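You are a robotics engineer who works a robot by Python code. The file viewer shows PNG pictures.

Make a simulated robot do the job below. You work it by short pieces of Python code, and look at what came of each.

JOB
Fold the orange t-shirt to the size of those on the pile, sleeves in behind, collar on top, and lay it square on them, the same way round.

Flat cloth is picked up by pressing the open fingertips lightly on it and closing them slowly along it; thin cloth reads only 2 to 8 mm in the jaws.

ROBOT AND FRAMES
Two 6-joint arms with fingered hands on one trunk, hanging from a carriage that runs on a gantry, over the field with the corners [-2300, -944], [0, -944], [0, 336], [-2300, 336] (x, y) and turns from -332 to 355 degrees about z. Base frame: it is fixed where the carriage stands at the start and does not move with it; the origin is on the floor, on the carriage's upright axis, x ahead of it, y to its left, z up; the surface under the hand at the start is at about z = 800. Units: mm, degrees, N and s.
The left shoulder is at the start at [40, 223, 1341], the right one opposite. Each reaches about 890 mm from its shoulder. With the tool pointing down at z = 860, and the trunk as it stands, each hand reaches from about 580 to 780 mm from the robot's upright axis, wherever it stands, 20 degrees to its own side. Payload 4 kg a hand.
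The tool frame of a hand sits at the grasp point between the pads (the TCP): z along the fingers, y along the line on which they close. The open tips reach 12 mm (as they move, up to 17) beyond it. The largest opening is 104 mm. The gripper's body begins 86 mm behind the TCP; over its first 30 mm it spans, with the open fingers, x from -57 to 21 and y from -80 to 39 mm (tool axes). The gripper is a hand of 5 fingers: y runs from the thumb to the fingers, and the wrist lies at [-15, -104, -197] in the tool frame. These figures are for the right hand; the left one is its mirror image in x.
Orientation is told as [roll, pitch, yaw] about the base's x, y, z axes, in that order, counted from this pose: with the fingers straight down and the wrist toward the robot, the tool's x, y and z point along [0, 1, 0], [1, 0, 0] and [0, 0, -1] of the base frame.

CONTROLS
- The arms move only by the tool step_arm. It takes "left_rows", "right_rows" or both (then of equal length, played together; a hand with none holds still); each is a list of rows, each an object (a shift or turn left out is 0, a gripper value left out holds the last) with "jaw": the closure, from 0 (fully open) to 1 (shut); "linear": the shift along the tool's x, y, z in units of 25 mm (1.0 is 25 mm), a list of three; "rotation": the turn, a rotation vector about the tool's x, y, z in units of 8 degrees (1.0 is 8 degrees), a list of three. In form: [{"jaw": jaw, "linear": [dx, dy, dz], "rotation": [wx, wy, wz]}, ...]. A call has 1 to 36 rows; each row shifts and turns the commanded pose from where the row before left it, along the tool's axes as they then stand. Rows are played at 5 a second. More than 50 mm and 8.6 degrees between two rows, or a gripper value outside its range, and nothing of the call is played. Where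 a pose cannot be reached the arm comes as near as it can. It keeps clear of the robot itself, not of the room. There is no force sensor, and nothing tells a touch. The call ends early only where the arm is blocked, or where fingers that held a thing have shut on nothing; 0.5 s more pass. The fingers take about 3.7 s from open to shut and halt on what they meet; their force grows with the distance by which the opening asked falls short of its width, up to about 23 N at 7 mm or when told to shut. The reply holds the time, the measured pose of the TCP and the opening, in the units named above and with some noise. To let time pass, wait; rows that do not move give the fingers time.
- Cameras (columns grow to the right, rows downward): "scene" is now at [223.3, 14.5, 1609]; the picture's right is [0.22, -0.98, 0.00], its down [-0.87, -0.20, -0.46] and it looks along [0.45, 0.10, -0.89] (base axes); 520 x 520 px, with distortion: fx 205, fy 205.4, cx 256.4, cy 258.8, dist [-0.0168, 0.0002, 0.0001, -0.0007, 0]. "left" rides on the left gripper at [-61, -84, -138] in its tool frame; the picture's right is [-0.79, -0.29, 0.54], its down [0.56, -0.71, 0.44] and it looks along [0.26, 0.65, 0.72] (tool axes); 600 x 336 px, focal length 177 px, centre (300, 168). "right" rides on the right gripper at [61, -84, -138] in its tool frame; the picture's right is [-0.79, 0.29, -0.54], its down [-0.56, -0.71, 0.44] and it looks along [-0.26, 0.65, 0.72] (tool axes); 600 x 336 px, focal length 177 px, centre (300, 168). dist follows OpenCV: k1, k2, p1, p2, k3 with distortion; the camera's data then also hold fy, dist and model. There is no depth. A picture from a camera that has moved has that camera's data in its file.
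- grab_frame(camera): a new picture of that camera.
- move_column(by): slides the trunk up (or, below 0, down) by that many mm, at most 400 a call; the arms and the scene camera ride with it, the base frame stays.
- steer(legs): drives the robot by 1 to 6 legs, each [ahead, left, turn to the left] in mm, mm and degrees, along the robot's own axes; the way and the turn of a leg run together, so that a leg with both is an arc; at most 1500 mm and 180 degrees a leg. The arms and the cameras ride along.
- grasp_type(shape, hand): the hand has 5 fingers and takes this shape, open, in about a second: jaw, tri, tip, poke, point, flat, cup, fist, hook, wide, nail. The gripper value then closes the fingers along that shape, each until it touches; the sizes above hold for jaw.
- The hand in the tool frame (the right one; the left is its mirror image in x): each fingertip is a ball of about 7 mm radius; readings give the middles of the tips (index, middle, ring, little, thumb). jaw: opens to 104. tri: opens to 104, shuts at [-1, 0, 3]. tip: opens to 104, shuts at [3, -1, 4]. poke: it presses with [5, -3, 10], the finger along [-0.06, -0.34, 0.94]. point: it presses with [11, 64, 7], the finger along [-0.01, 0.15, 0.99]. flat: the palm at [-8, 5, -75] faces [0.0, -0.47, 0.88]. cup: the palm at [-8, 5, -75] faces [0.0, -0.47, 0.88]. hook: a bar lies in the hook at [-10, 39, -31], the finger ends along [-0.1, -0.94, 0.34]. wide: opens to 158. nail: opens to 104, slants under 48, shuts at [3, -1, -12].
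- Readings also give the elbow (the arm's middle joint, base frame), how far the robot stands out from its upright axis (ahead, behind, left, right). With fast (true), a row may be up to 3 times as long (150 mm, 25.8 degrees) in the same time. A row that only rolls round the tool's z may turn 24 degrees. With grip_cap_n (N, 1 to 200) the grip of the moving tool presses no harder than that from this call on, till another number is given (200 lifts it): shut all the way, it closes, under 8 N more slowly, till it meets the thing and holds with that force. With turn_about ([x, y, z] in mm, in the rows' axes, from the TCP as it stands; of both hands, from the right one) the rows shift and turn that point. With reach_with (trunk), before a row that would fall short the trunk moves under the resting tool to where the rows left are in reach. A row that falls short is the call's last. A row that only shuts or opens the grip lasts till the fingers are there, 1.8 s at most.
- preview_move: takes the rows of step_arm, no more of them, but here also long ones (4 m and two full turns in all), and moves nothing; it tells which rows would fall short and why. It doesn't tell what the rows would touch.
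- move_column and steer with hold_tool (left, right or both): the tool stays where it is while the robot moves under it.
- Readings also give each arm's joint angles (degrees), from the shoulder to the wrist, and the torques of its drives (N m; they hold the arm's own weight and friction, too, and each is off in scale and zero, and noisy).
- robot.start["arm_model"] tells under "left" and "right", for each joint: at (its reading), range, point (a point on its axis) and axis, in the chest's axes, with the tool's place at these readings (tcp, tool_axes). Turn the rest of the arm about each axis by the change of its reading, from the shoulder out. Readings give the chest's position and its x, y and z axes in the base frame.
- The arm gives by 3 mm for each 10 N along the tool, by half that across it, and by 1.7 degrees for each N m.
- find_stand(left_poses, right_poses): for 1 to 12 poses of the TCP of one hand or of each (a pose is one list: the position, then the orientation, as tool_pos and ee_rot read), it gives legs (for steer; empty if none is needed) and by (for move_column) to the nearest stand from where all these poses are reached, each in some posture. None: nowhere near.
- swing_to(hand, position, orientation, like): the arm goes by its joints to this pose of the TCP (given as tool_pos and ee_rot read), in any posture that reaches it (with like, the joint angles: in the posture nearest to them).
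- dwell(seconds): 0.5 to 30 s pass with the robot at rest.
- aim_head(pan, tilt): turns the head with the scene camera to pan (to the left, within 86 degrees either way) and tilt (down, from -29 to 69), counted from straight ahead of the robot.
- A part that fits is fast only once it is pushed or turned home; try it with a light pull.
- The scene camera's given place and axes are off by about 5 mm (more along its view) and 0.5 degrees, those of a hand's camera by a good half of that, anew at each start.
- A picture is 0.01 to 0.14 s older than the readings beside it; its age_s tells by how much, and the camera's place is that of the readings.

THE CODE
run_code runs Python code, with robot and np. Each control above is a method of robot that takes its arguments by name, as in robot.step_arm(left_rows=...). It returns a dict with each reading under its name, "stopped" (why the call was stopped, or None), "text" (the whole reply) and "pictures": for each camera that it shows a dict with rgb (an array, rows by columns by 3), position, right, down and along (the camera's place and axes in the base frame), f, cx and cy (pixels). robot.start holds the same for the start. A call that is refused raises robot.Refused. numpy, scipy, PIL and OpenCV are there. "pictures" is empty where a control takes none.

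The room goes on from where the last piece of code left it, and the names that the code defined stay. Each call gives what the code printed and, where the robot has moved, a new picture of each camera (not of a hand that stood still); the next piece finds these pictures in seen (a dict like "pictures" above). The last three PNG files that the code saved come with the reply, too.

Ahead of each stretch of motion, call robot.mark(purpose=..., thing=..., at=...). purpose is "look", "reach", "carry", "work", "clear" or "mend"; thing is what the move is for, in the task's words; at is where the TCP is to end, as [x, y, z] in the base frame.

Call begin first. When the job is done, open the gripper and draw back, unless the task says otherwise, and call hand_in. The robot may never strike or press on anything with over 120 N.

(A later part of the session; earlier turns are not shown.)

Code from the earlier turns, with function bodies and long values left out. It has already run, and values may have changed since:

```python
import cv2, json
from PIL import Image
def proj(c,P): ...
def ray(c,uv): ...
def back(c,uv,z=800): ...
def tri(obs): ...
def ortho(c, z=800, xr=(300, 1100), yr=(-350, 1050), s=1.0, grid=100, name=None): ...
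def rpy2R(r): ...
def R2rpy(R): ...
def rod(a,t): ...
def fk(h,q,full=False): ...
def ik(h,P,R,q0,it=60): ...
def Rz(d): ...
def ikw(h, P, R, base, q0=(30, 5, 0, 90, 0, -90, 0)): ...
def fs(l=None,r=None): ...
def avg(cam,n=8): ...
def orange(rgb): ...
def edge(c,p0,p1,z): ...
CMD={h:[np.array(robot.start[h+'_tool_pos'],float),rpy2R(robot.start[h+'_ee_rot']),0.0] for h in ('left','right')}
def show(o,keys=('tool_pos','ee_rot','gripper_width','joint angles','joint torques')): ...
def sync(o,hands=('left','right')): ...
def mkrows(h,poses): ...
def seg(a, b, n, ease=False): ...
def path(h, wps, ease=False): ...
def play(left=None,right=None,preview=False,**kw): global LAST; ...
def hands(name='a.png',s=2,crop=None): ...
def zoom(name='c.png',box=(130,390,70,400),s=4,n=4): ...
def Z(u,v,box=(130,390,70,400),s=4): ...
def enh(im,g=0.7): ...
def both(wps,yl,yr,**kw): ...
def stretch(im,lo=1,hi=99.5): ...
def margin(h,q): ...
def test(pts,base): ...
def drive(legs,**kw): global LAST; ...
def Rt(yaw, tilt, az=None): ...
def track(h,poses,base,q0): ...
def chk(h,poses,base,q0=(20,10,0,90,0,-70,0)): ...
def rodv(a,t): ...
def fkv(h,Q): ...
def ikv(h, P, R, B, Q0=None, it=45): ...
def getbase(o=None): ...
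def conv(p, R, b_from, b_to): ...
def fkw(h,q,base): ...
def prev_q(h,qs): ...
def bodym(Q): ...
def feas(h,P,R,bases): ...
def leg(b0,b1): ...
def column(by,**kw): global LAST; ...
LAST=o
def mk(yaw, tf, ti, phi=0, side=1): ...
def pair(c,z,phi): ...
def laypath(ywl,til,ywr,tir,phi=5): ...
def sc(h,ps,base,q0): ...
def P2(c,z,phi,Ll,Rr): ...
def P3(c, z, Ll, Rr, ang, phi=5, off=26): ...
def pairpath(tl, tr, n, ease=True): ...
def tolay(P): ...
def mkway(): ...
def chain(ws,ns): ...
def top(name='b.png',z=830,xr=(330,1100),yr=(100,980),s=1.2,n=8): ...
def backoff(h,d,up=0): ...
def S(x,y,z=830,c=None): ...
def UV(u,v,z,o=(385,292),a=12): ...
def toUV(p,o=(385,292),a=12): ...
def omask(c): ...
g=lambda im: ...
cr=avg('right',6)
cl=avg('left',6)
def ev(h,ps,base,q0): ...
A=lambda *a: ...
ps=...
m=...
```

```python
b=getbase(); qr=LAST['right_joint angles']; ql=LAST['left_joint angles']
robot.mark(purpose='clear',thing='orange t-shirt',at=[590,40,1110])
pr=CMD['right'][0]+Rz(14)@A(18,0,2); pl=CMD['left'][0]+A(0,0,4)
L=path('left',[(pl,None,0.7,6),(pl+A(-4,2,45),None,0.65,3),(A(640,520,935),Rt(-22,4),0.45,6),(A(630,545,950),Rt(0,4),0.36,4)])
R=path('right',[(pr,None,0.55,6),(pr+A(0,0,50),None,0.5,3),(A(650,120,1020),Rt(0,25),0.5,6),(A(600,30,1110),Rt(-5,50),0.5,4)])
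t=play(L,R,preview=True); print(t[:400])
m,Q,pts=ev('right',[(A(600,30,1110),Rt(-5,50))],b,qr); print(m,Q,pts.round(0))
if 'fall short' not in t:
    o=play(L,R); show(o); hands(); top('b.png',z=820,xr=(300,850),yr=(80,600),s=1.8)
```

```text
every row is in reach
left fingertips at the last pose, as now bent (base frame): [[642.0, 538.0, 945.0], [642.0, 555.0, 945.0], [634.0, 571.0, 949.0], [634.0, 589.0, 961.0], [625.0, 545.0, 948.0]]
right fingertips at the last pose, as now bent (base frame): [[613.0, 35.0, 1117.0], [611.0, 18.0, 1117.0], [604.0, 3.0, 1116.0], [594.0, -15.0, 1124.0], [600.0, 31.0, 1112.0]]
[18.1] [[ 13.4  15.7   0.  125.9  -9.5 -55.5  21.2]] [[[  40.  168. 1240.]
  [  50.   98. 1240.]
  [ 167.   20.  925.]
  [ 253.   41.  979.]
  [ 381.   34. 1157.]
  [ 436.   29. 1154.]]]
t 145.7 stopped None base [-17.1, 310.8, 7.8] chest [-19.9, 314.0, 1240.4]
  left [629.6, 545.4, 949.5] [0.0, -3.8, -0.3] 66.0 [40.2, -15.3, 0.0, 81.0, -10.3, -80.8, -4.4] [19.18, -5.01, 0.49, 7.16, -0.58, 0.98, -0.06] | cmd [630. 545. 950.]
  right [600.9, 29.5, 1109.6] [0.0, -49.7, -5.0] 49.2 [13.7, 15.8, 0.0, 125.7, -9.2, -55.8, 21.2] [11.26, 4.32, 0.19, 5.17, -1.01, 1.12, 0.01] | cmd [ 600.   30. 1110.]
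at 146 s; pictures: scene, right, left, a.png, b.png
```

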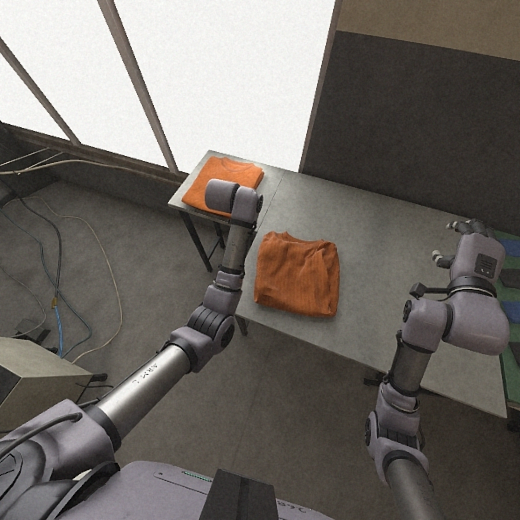

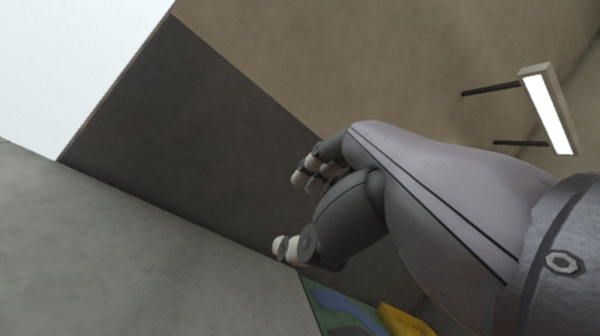

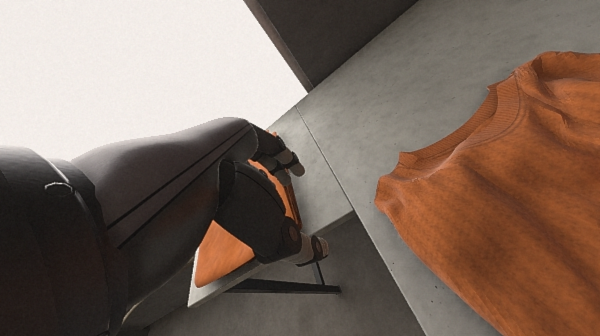

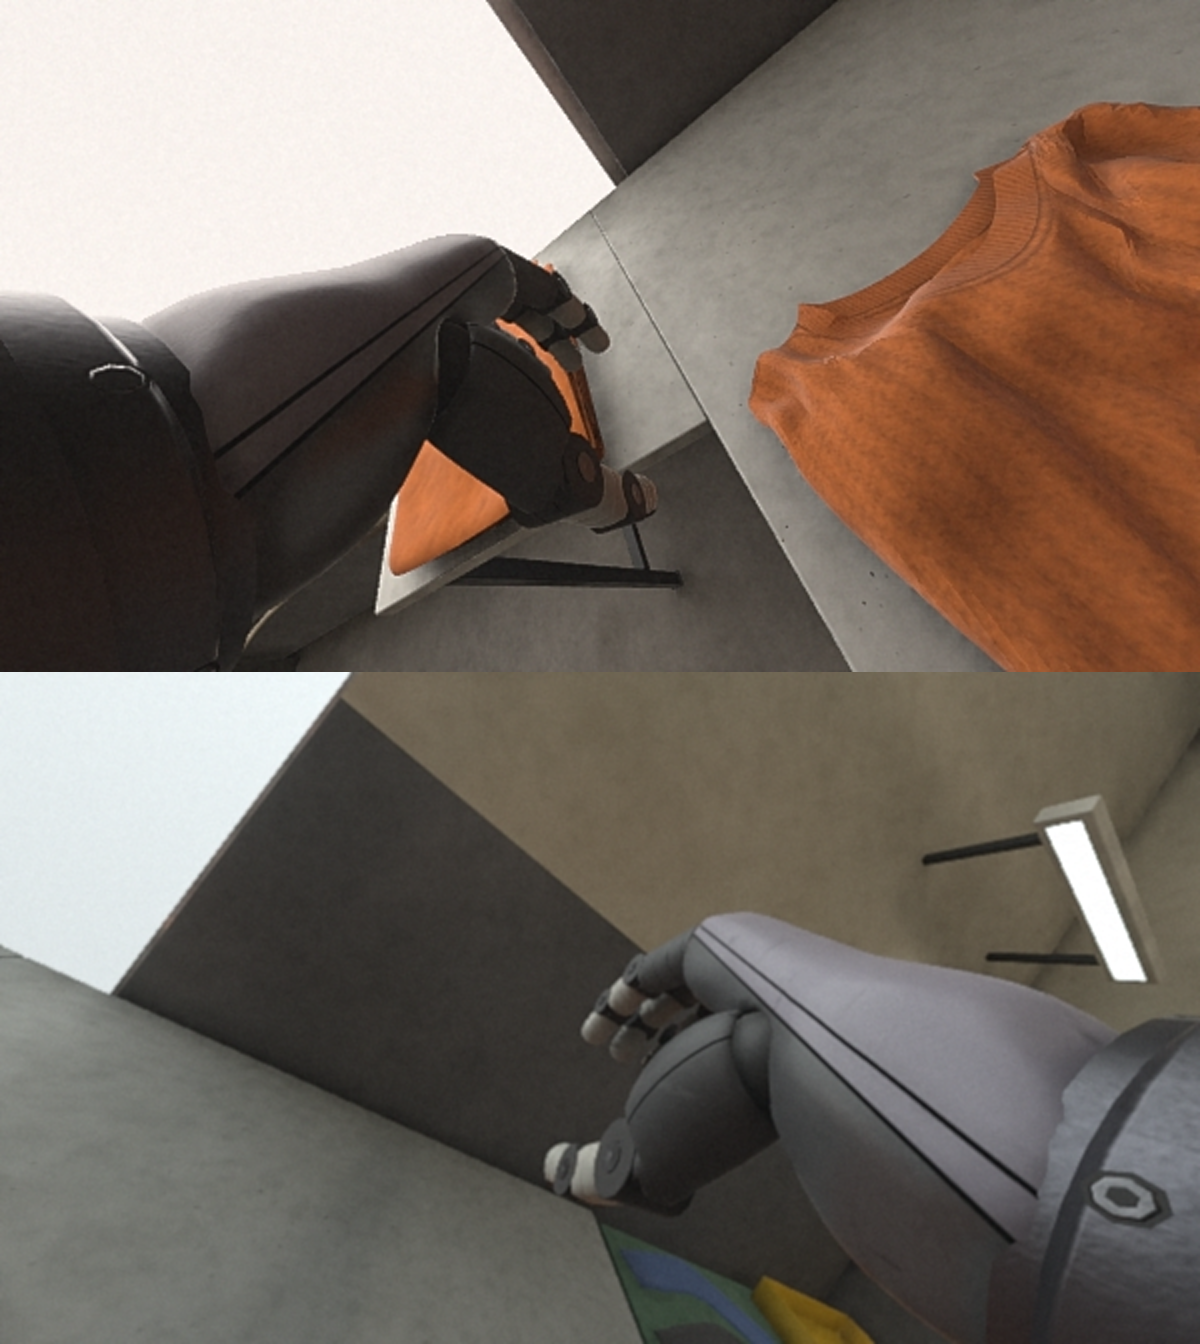

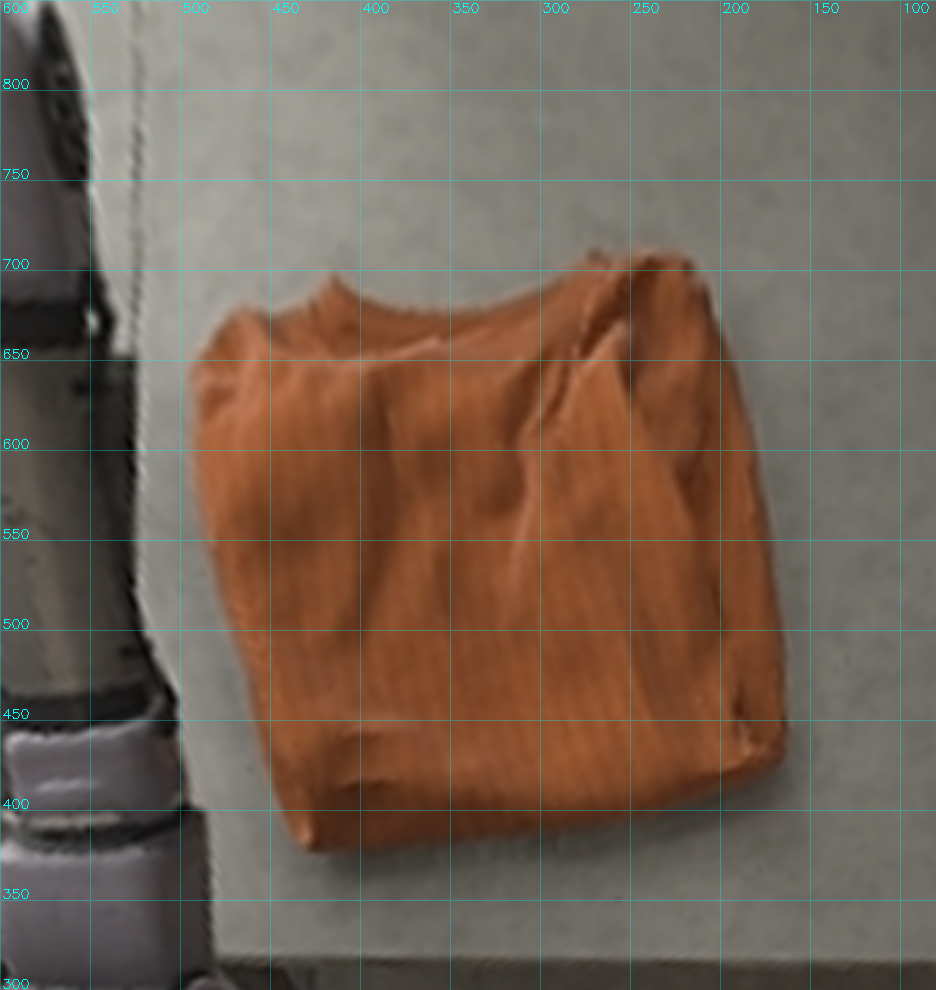

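```python
cs=avg('scene',12); cl=avg('left',6)
def outline(c,z,seed,xr=(300,1100),yr=(80,980),thr=0.16):
    xs=np.arange(xr[0],xr[1],1.);ys=np.arange(yr[0],yr[1],1.)
    X,Y=np.meshgrid(xs,ys,indexing='ij'); P=np.stack([X,Y,np.full_like(X,z)],-1).reshape(-1,3)
    uv=np.array(proj(c,P)).reshape(len(xs),len(ys),2).astype(np.float32)
    im=cv2.remap(c['rgb'].astype(np.float32),uv[...,0],uv[...,1],cv2.INTER_LINEAR)
    f=(im[...,0]-im[...,2])/(im.sum(-1)+1); m=(f>thr).astype(np.uint8)
    n,lab=cv2.connectedComponents(m); k=lab[int(seed[0]-xr[0]),int(seed[1]-yr[0])]
    I=np.argwhere(lab==k); return I+np.array([xr[0],yr[0]])
def rep(pts,angs=None):
    r=cv2.minAreaRect(pts.astype(np.float32)); print('minrect',np.round(r[0]),np.round(r[1]),round(r[2],1),'area',len(pts),'centroid',pts.mean(0).round(0))
    for a in angs or []:
        q=pts@Rz(a)[:2,:2]; lo=q.min(0);hi=q.max(0); print(a,'size',(hi-lo).round(0),'centre',(Rz(a)[:2,:2]@((lo+hi)/2)).round(0))
for z in (810,822):
    pts=outline(cs,z,(550,320),thr=0.2); rep(pts,[8,10,12])
q=(pts-np.array([385,292]))@Rz(12)[:2,:2]
for u in range(20,340,30):
    s=q[abs(q[:,0]-u)<2]; print('u',u,s[:,1].min().round(),s[:,1].max().round()) if len(s) else None
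for v in range(-150,150,30):
    s=q[abs(q[:,1]-v)<2]; print('v',v,s[:,0].min().round(),s[:,0].max().round()) if len(s) else None
Image.fromarray(cv2.resize(g(cl['rgb'][30:336,340:600]),None,fx=4,fy=4,interpolation=cv2.INTER_CUBIC)).save('a.png')
ortho(cl,z=820,xr=(450,780),yr=(150,560),s=2.5,grid=50,name='b.png')
```

```text
minrect [549. 328.] [322. 313.] 8.0 area 89843 centroid [544. 325.]
8 size [322. 313.] centre [549. 328.]
10 size [325. 311.] centre [549. 327.]
12 size [329. 310.] centre [550. 325.]
minrect [543. 329.] [317. 308.] 7.9 area 86795 centroid [538. 326.]
8 size [317. 308.] centre [543. 329.]
10 size [320. 306.] centre [543. 327.]
12 size [324. 305.] centre [544. 326.]
u 20 -134.0 134.0
u 50 -140.0 145.0
u 80 -145.0 147.0
u 110 -147.0 147.0
u 140 -150.0 148.0
u 170 -151.0 152.0
u 200 -151.0 152.0
u 230 -150.0 152.0
u 260 -145.0 147.0
u 290 -139.0 139.0
u 320 49.0 64.0
v -150 124.0 245.0
v -120 10.0 303.0
v -90 5.0 307.0
v -60 1.0 298.0
v -30 1.0 293.0
v 0 3.0 295.0
v 30 7.0 305.0
v 60 10.0 323.0
v 90 13.0 311.0
v 120 18.0 314.0
at 146 s; pictures: a.png, b.png
```

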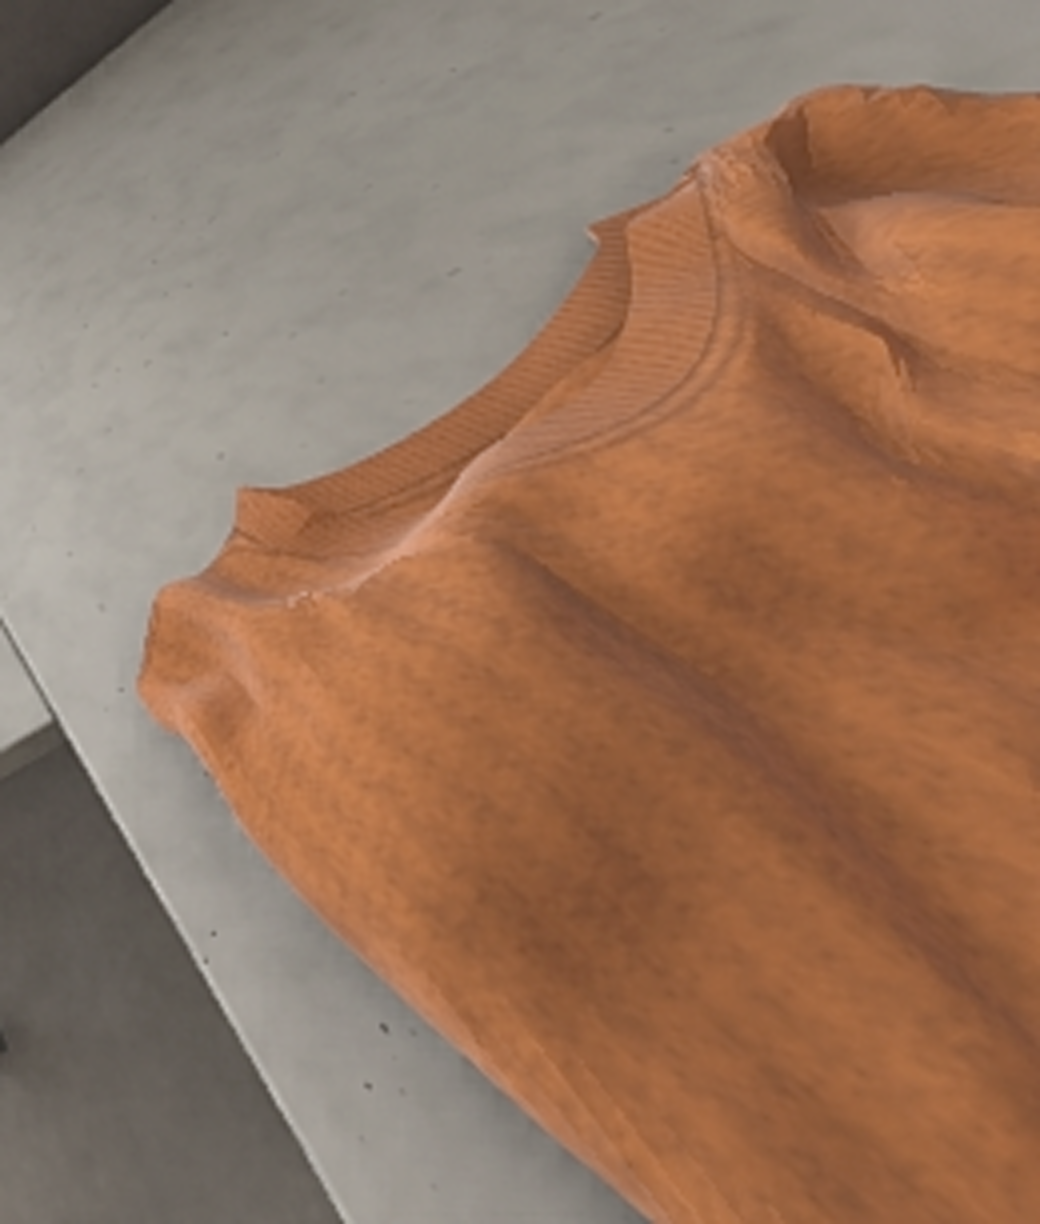

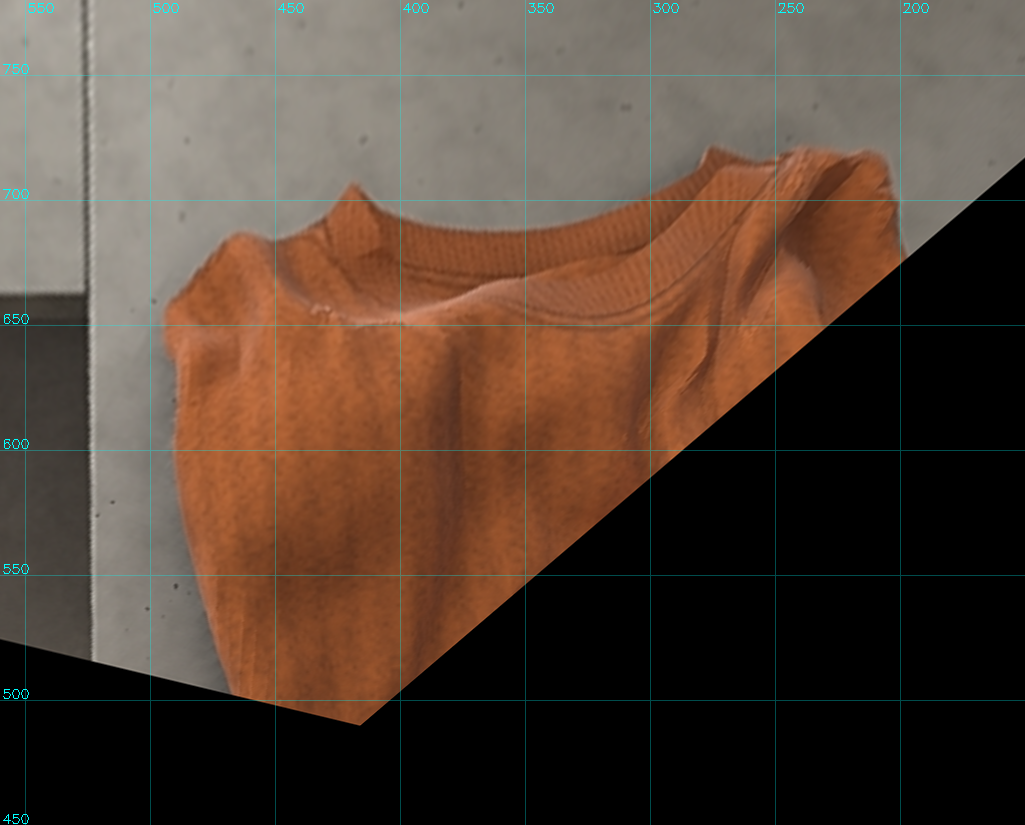

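```python
def chainev(h,ps,base,q0):
    out=[];Qs=[];E=[]
    for p,r in ps:
        m,Q,pts=ev(h,[(p,r)],base,q0)
        if m[0]>-15: q0=Q[0]
        out.append(m[0]);Qs.append(Q[0]);E.append(pts[0,2])
    return np.array(out),np.array(Qs),np.array(E)
ps1=[(A(618,432,880),Rt(58,0)),(A(618,432,814),Rt(58,0)),(A(603,408,814),Rt(58,0)),(A(620,445,900),Rt(60,8,45)),(A(690,590,945),Rt(62,18,40)),(A(764,752,950),Rt(60,25,35)),(A(830,795,945),Rt(55,30,33))]
ps2=[(A(764,752,950),Rt(60,25,35)),(A(830,795,945),Rt(55,30,33)),(A(880,825,915),Rt(50,35,33)),(A(912,844,865),Rt(48,35,33)),(A(925,855,862),Rt(48,38,33)),(A(935,862,862),Rt(48,40,33)),(A(945,868,862),Rt(48,42,33))]
for hd in (-26,-30,-34,-38):
    m,Q,E=chainev('left',ps1,(0,333,hd,1240),[20,0,0,90,-40,-100,70]); print(hd,1240,m.round(0),'el',Q[:,3].round(0))
    for cz in (1040,1000,960):
        m,Q,E=chainev('left',ps2,(0,333,hd,cz),[35,25,0,90,-30,-80,60]); print('   ',cz,m.round(0),'el',Q[:,3].round(0),'ez',E[:,2].round(0),E[0].round(0),E[3].round(0))
```

```text
-26 1240 [ 9. 10.  6.  9. 16. 37. 52.] el [90. 84. 84. 92. 92. 77. 54.]
    1040 [  20.   41.   43.  -30. -142. -130. -189.] el [84. 65. 45.  2.  2.  2.  2.] ez [ 878.  898.  915. 1003. 1019. 1021. 1037.] [404. 657. 878.] [ 464.  611. 1003.]
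    1000 [  18.   39.   44.   11.  -51. -182. -151.] el [82. 64. 46. 13.  2.  2.  2.] ez [ 858.  880.  894.  949.  984. 1017. 1004.] [422. 642. 858.] [463. 609. 949.]
    960 [  17.   38.   42.   13. -135. -175. -138.] el [79. 61. 44. 15.  3.  2.  2.] ez [842. 865. 879. 926. 989. 996. 981.] [440. 625. 842.] [465. 608. 926.]
-30 1240 [ 5. 14. 10.  8. 12. 35. 56.] el [95. 88. 88. 96. 96. 82. 59.]
    1040 [  17.   38.   49.   20.  -48. -113. -162.] el [90. 70. 51. 22.  2.  2.  2.] ez [ 898.  902.  908.  944.  998. 1015. 1028.] [395. 699. 898.] [460. 614. 944.]
    1000 [  15.   36.   49.   24.  -33.  -64. -138.] el [87. 69. 51. 26.  2.  2.  2.] ez [ 868.  879.  886.  915.  977.  983. 1000.] [415. 678. 868.] [463. 615. 915.]
    960 [  14.   35.   48.   25.    5.  -54. -115.] el [84. 66. 50. 27.  7.  2.  2.] ez [845. 861. 868. 894. 938. 962. 974.] [437. 653. 845.] [468. 613. 894.]
-34 1240 [ 2. 11. 10.  4.  8. 34. 54.] el [ 99.  92.  93. 100. 101.  87.  63.]
    1040 [ -32.   37.   55.   29.   10.  -77. -135.] el [98. 76. 57. 31. 12.  2.  2.] ez [ 933.  933.  912.  926.  961. 1004. 1020.] [396. 722. 933.] [457. 625. 926.]
    1000 [ -11.   34.   55.   33.   18.  -23. -109.] el [91. 74. 57. 35. 20.  2.  2.] ez [950. 897. 887. 899. 922. 971. 991.] [384. 751. 950.] [461. 627. 899.]
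    960 [ 12.  33.  53.  33.  21. -37. -90.] el [90. 71. 55. 35. 23.  2.  2.] ez [874. 866. 865. 877. 898. 956. 967.] [417. 708. 874.] [468. 623. 877.]
-38 1240 [-11.   8.   7.  -2.   5. -41.  53.] el [104.  97.  97. 104. 106.  92.  68.]
    1040 [ -94.  -56.   47.    8.  -31.  -85. -128.] el [101.  83.  67.  51.  42.  37.  31.] ez [ 928.  956. 1041. 1068. 1061. 1064. 1064.] [423. 689. 928.] [ 452.  680. 1068.]
    1000 [-78. -42.  55.  19.   7. -17. -80.] el [100.  82.  67.  53.  45.  38.  32.] ez [ 906.  930. 1004. 1040. 1031. 1023. 1026.] [430. 689. 906.] [ 442.  691. 1040.]
    960 [-54. -19.  53.  27.  17.   7. -25.] el [97. 80. 67. 54. 47. 41. 33.] ez [ 883.  904.  982. 1011. 1006.  997.  987.] [437. 688. 883.] [ 436.  697. 1011.]
at 146 s; pictures: none, as the robot has not moved
```

```python
robot.mark(purpose='reach',thing='folded orange t-shirt, far left corner',at=[618,432,814])
b=getbase(); lg=leg(b,(-1,334,-33,b[3])); print(b,lg)
o=drive([lg],hold_tool='left'); show(o); print(o['text'][:300])
o=robot.aim_head(pan=48,tilt=55); LAST=o; print(getbase())
cs=top('b.png',z=820,xr=(300,1100),yr=(80,980),s=1.2)
```

```text
(-19.9, 314.0, 7.6487863439465995, 1240.4) [14.349808634777467, 24.16337854625674, -40.6487863439466]
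t 150.9 stopped None base [-5.1, 330.9, -24.0] chest [-6.4, 330.5, 1240.4]
  left [629.4, 544.2, 948.6] [-0.2, -3.7, -0.4] 66.3 [6.6, 41.1, 0.0, 119.5, 20.0, -87.1, 39.1] [11.12, 9.93, 0.55, 5.6, -1.02, 0.85, -0.09] | cmd [629.4 544.2 948.6]
  right [370.7, -239.1, 1109.5] [0.0, -49.7, -36.9] 49.2 [13.7, 15.7, 0.0, 125.7, -9.2, -55.8, 21.1] [11.17, 4.15, 0.22, 5.35, -0.93, 1.03, 0.05] | cmd [ 370.7 -239.1 1109.5]
clock: 150.9
left_tool_pos: [629.4, 544.2, 948.6]
left_ee_rot: [-0.2, -3.7, -0.4]
left_gripper_width: 66.3
left_shape: jaw
left_fingertips: [[-9.1, 40.2, 4.3], [9.7, 40.3, 4.3], [29.7, 41.6, 0.7], [52.3, 40.9, -11.4], [0.1, -41.1, 2.7]]
left_joint angles: [6.6, 41.1, 0.0, 119.5, 20.0, -87.1, 39.1]
l
(-6.4, 330.7, -24.255699319201078, 1240.4)
at 152 s; pictures: scene, right, b.png
```

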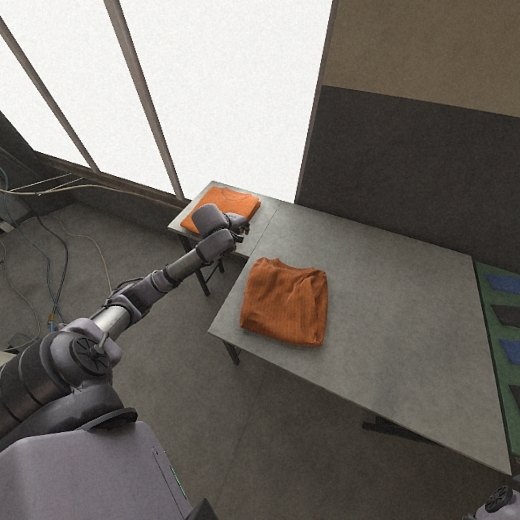

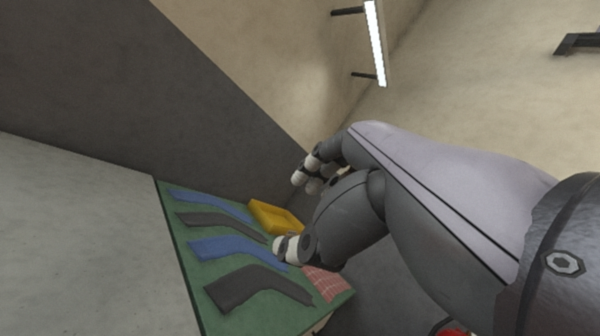

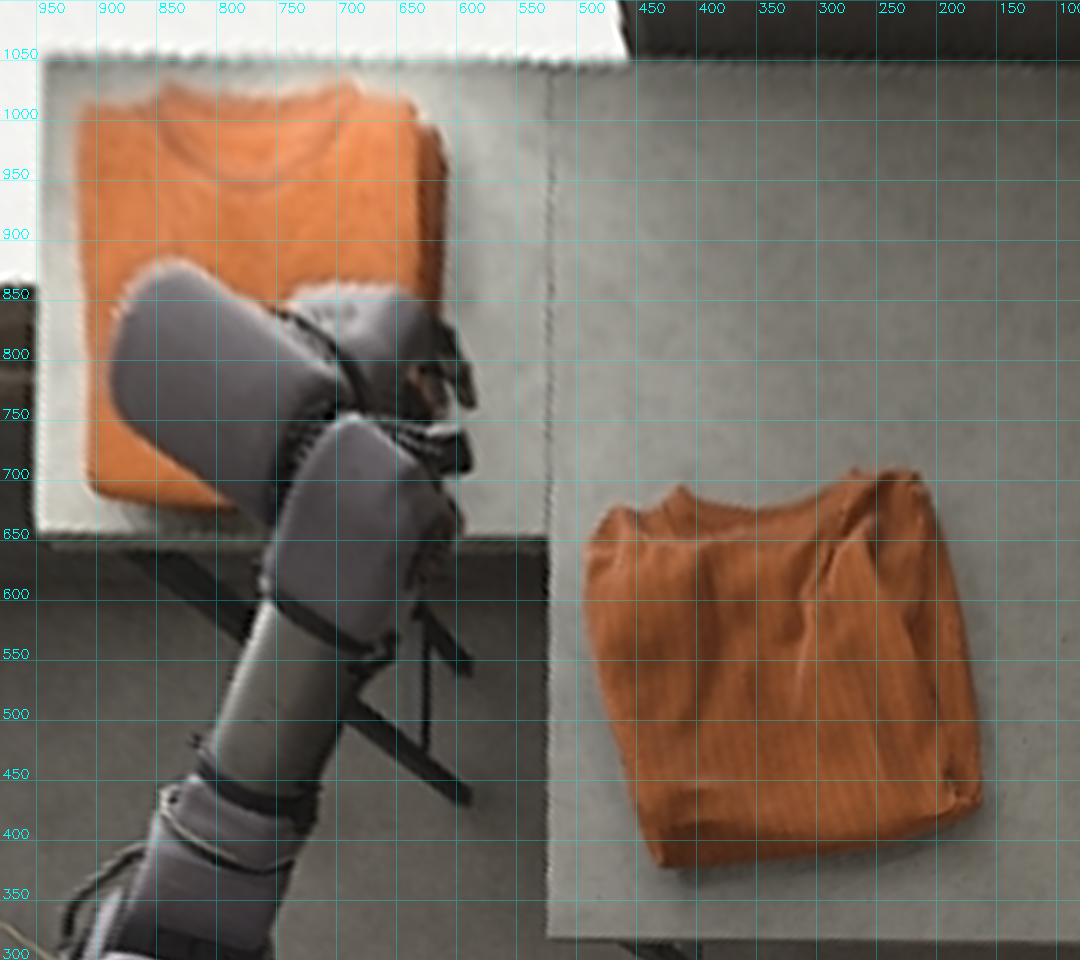

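```python
robot.mark(purpose='reach',thing='folded orange t-shirt, far left corner',at=[618,432,814])
L=path('left',[(A(622,450,905),Rt(50,2),0.38,7),(A(618,432,868),Rt(58,0),0.38,3)])
t=play(L,preview=True); print(t[:300])
if 'fall short' not in t:
    o=play(L); show(o)
    cl=avg('left',6); im=cv2.resize(g(cl['rgb']),None,fx=2.4,fy=2.4,interpolation=cv2.INTER_CUBIC).copy()
    for tp in o['left_fingertips']:
        p=A(618,432,814)+Rt(58,0)@np.array(tp); uv=np.array(proj(cl,p)).ravel()*2.4; cv2.circle(im,(int(uv[0]),int(uv[1])),6,(0,255,255),2); print(p.round(0))
    Image.fromarray(im).save('a.png')
```

```text
every row is in reach
left fingertips at the last pose, as now bent (base frame): [[647.0, 461.0, 864.0], [631.0, 472.0, 864.0], [615.0, 482.0, 867.0], [596.0, 495.0, 880.0], [596.0, 398.0, 865.0]]
t 154.7 stopped None base [-5.1, 330.9, -24.1] chest [-6.4, 330.6, 1240.4]
  left [618.1, 432.7, 867.7] [0.0, 0.0, 58.0] 65.0 [25.3, -3.6, 0.0, 86.4, -41.2, -102.8, 70.8] [15.42, -0.72, 0.43, 7.37, -1.23, 0.49, -0.1] | cmd [618. 432. 868.]
  right [370.6, -238.9, 1109.4] [0.0, -49.7, -36.9] 49.2 [13.7, 15.7, 0.0, 125.7, -9.2, -55.8, 21.1] [10.64, 5.12, 0.11, 5.48, -0.87, 1.07, 0.08] | cmd [ 370.7 -239.1 1109.5]
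[646. 461. 810.]
[631. 471. 810.]
[614. 481. 813.]
[596. 493. 826.]
[596. 397. 811.]
at 155 s; pictures: scene, left, a.png
```

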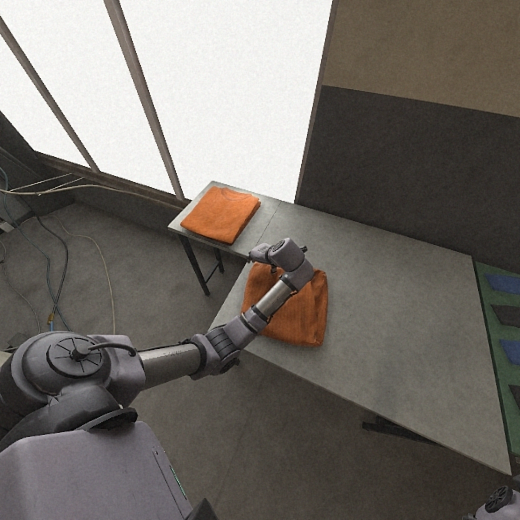

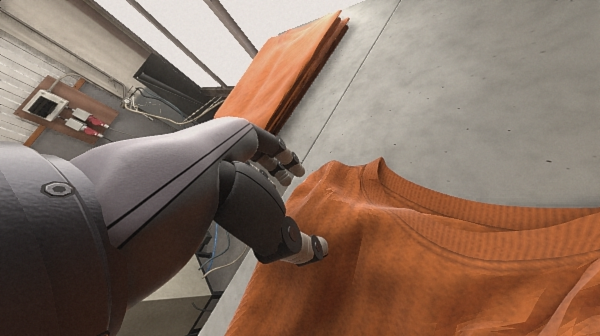

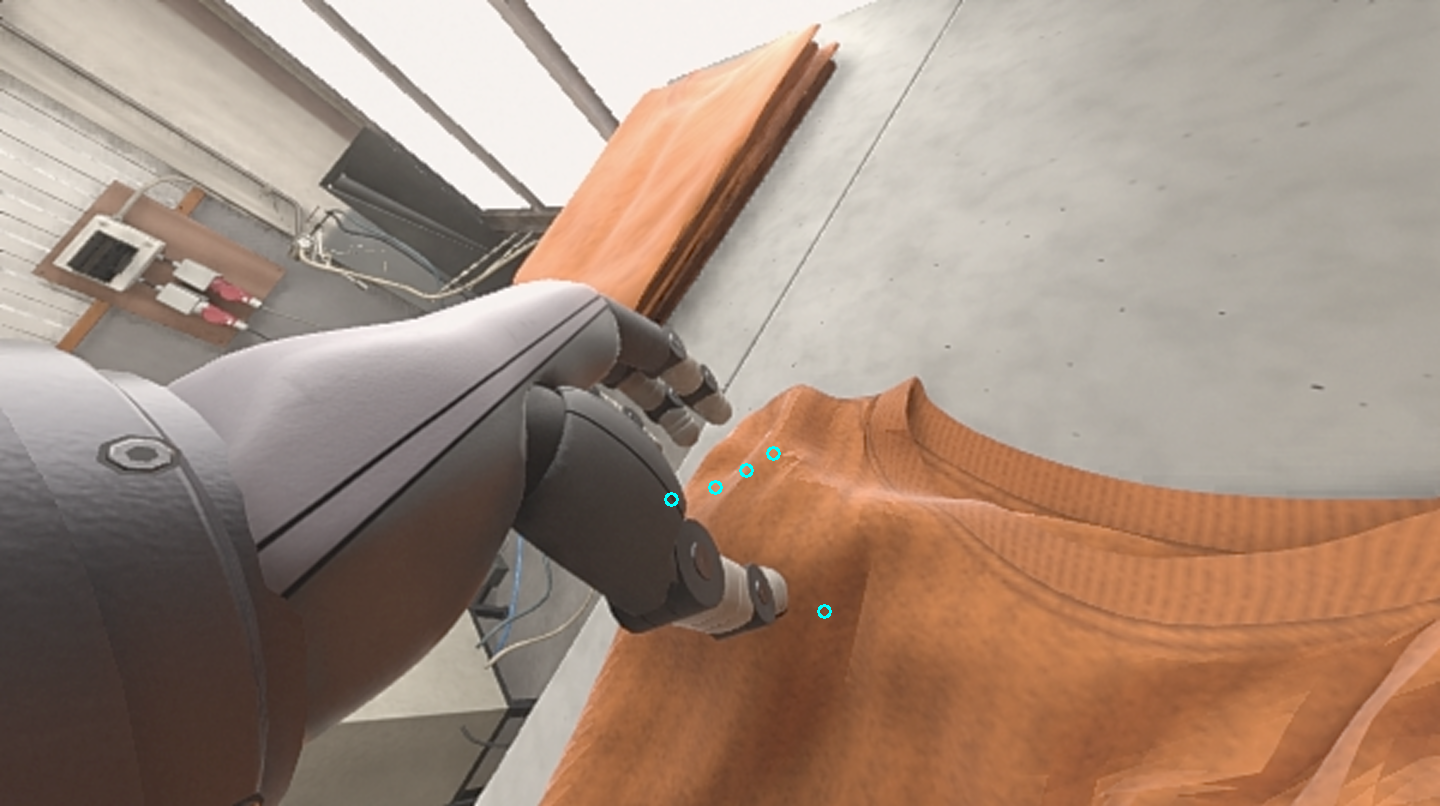

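```python
PILE_REF=avg('scene',12)
pp=outline(PILE_REF,835,(850,760),thr=0.2); rep(pp,[0])
ortho(PILE_REF,z=835,xr=(620,1100),yr=(540,980),s=2,grid=50,name='b.png')
L=path('left',[(A(618,432,826),None,None,3),(A(618,432,814),None,None,3),(None,None,None,1)])
o=play(L); show(o)
```

```text
minrect [833. 750.] [346. 297.] 0.8 area 94561 centroid [832. 751.]
0 size [347. 297.] centre [834. 752.]
t 156.4 stopped None base [-5.1, 330.9, -24.1] chest [-6.0, 330.7, 1240.5]
  left [619.3, 432.5, 817.3] [-0.2, 0.0, 58.0] 64.7 [22.5, -3.4, 0.0, 81.0, -40.1, -96.4, 76.2] [12.21, -0.87, 0.79, 5.44, -0.23, 0.17, -0.19] | cmd [618. 432. 814.]
  right [371.1, -238.9, 1109.4] [0.0, -49.7, -36.9] 49.2 [13.7, 15.7, 0.0, 125.7, -9.2, -55.8, 21.1] [10.52, 4.5, 0.27, 5.36, -0.9, 1.04, 0.05] | cmd [ 370.7 -239.1 1109.5]
at 156 s; pictures: scene, left, b.png
```

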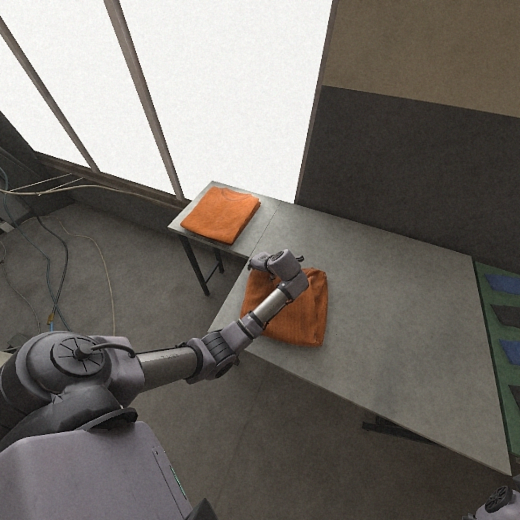

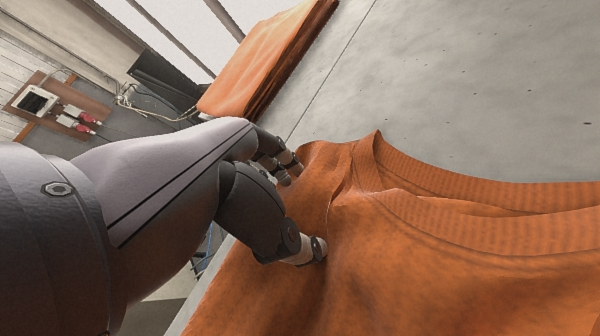

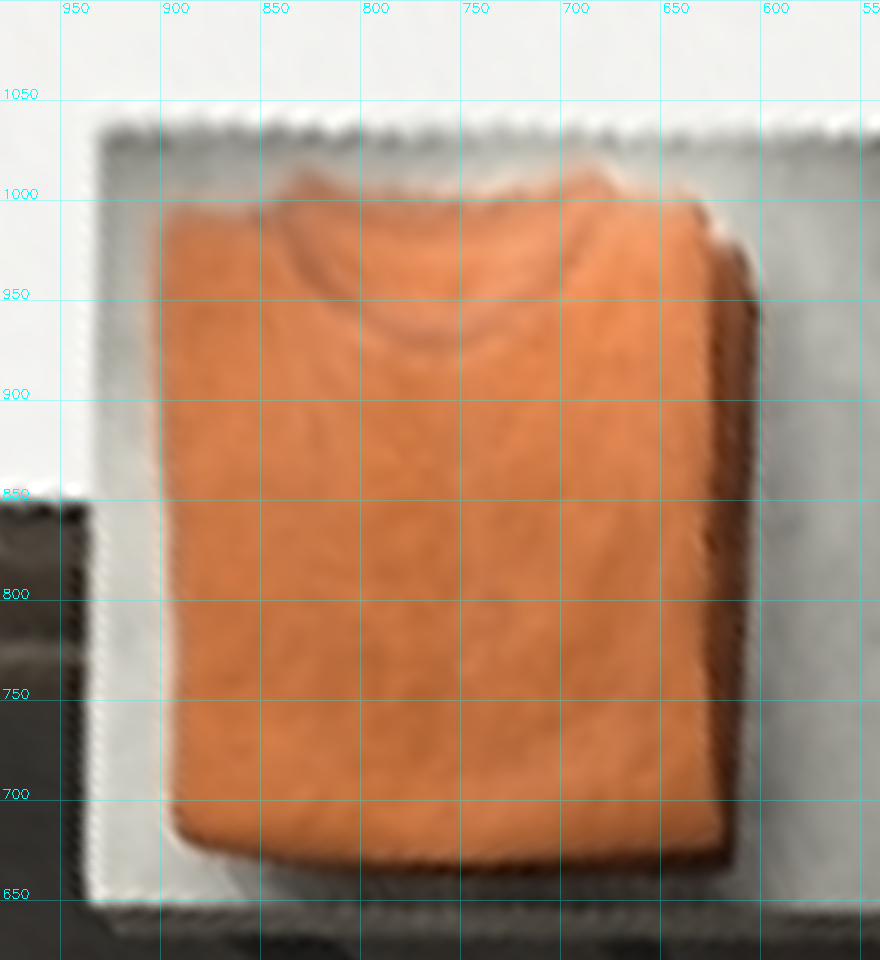

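```python
robot.mark(purpose='reach',thing='folded orange t-shirt, far left corner',at=[606,413,814])
p=A(618,432,814.3)+Rz(58)@A(-22,0,0)
L=path('left',[(p,None,1.0,16),(None,None,1.0,2)])
o=play(L); show(o); print(o['left_fingertips'])
cl=avg('left',4); Image.fromarray(cv2.resize(g(cl['rgb']),None,fx=2.4,fy=2.4,interpolation=cv2.INTER_CUBIC)).save('a.png')
zoom('c.png',box=(220,370,200,350),s=7,n=8)
```

```text
t 160.5 stopped None base [-5.1, 330.9, -24.1] chest [-5.8, 331.0, 1240.4]
  left [608.1, 414.4, 817.2] [-0.2, -0.3, 57.8] 12.9 [21.9, -6.5, 0.0, 81.4, -43.4, -96.4, 76.5] [11.85, -3.82, 0.64, 5.27, -0.05, 0.06, -0.13] | cmd [606.3 413.3 814.3]
  right [371.4, -238.5, 1109.4] [0.1, -49.7, -37.0] 49.2 [13.7, 15.7, 0.0, 125.7, -9.2, -55.8, 21.1] [10.78, 4.64, 0.16, 5.4, -0.91, 1.05, 0.05] | cmd [ 370.7 -239.1 1109.5]
[[-7.2, 14.8, 3.7], [10.5, 14.4, 4.3], [26.6, 14.2, 0.9], [44.7, 11.0, -12.6], [-0.3, -6.6, 1.1]]
at 160 s; pictures: scene, left, a.png, c.png
```

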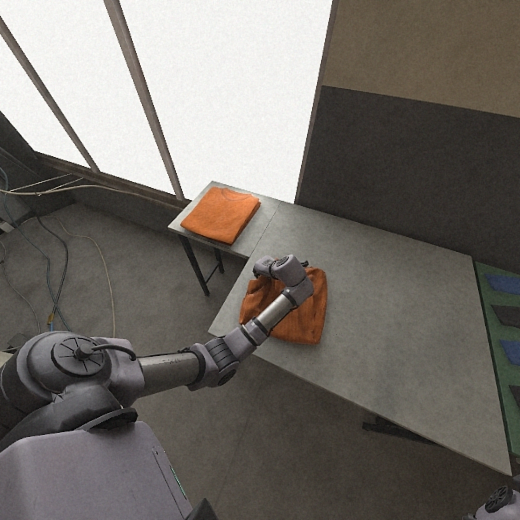

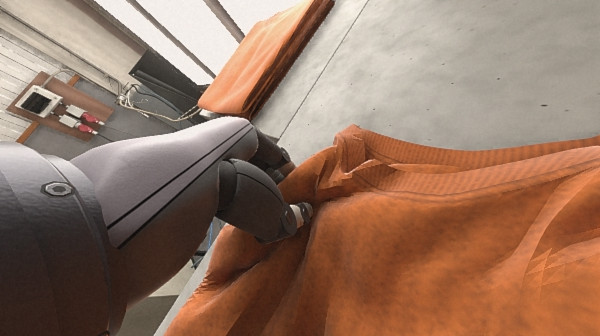

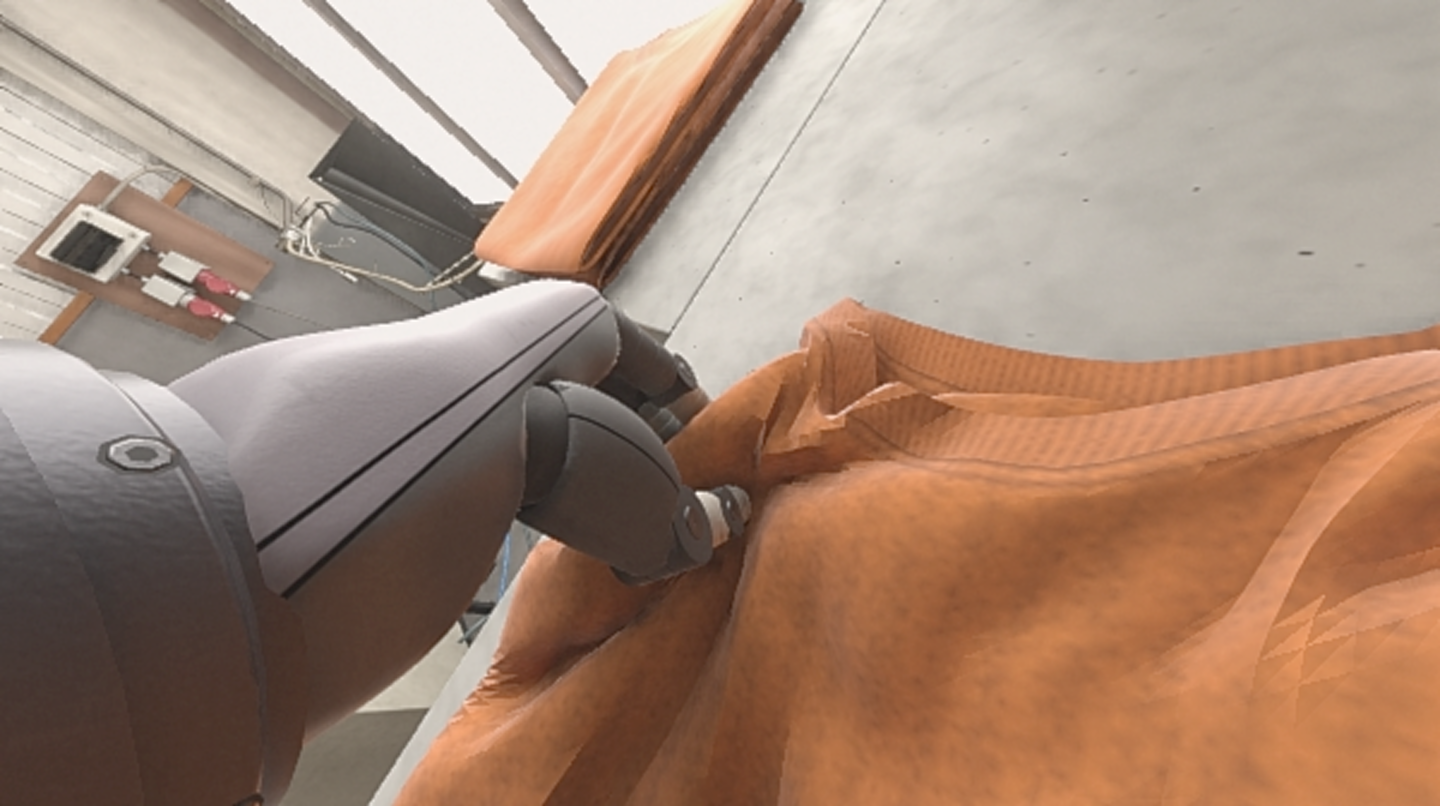

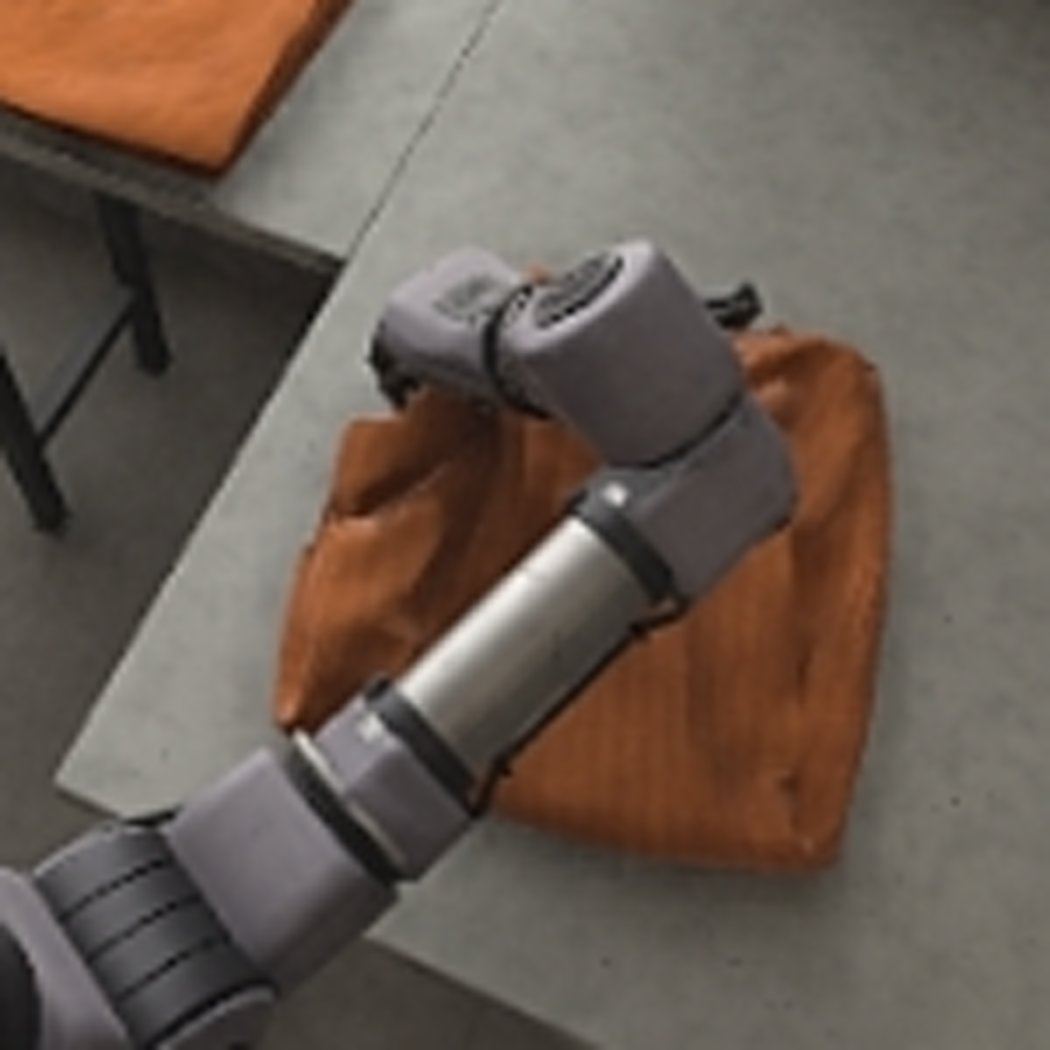

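```python
robot.mark(purpose='carry',thing='folded orange t-shirt',at=[912,844,865])
L=path('left',[(A(612,425,850),Rt(58,3,45),None,3),(A(628,462,895),Rt(59,9,45),None,3),(A(655,520,920),Rt(60,14,42),None,4)])
t=play(L,preview=True); print(t[:200])
if 'fall short' not in t:
    o=play(L); show(o)
    cl=avg('left',4); Image.fromarray(cv2.resize(g(cl['rgb']),None,fx=2.4,fy=2.4,interpolation=cv2.INTER_CUBIC)).save('a.png')
    cs=zoom('c.png',box=(180,360,170,350),s=6,n=8); ortho(cs,z=820,xr=(330,850),yr=(150,720),s=1.7,grid=50,name='b.png')
```

```text
every row is in reach
left fingertips at the last pose, as now bent (base frame): [[669.0, 530.0, 920.0], [654.0, 538.0, 918.0], [638.0, 546.0, 920.0], [619.0, 550.0, 931.0], [652.0, 514.0, 917.0]]
t 163.0 stopped None base [-5.1, 330.9, -24.1] chest [-6.4, 330.5, 1240.4]
  left [654.5, 519.9, 920.4] [-4.6, -13.1, 60.6] 12.2 [24.3, 5.9, 0.0, 90.6, -44.1, -98.6, 70.5] [15.77, 2.04, 1.16, 7.14, -1.39, 0.76, -0.08] | cmd [655. 520. 920.]
  right [370.7, -239.0, 1109.5] [0.0, -49.7, -36.9] 49.2 [13.7, 15.7, 0.0, 125.7, -9.2, -55.8, 21.1] [11.1, 4.02, 0.18, 5.33, -0.97, 1.02, 0.0] | cmd [ 370.7 -239.1 1109.5]
at 164 s; pictures: scene, left, a.png, c.png, b.png
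```

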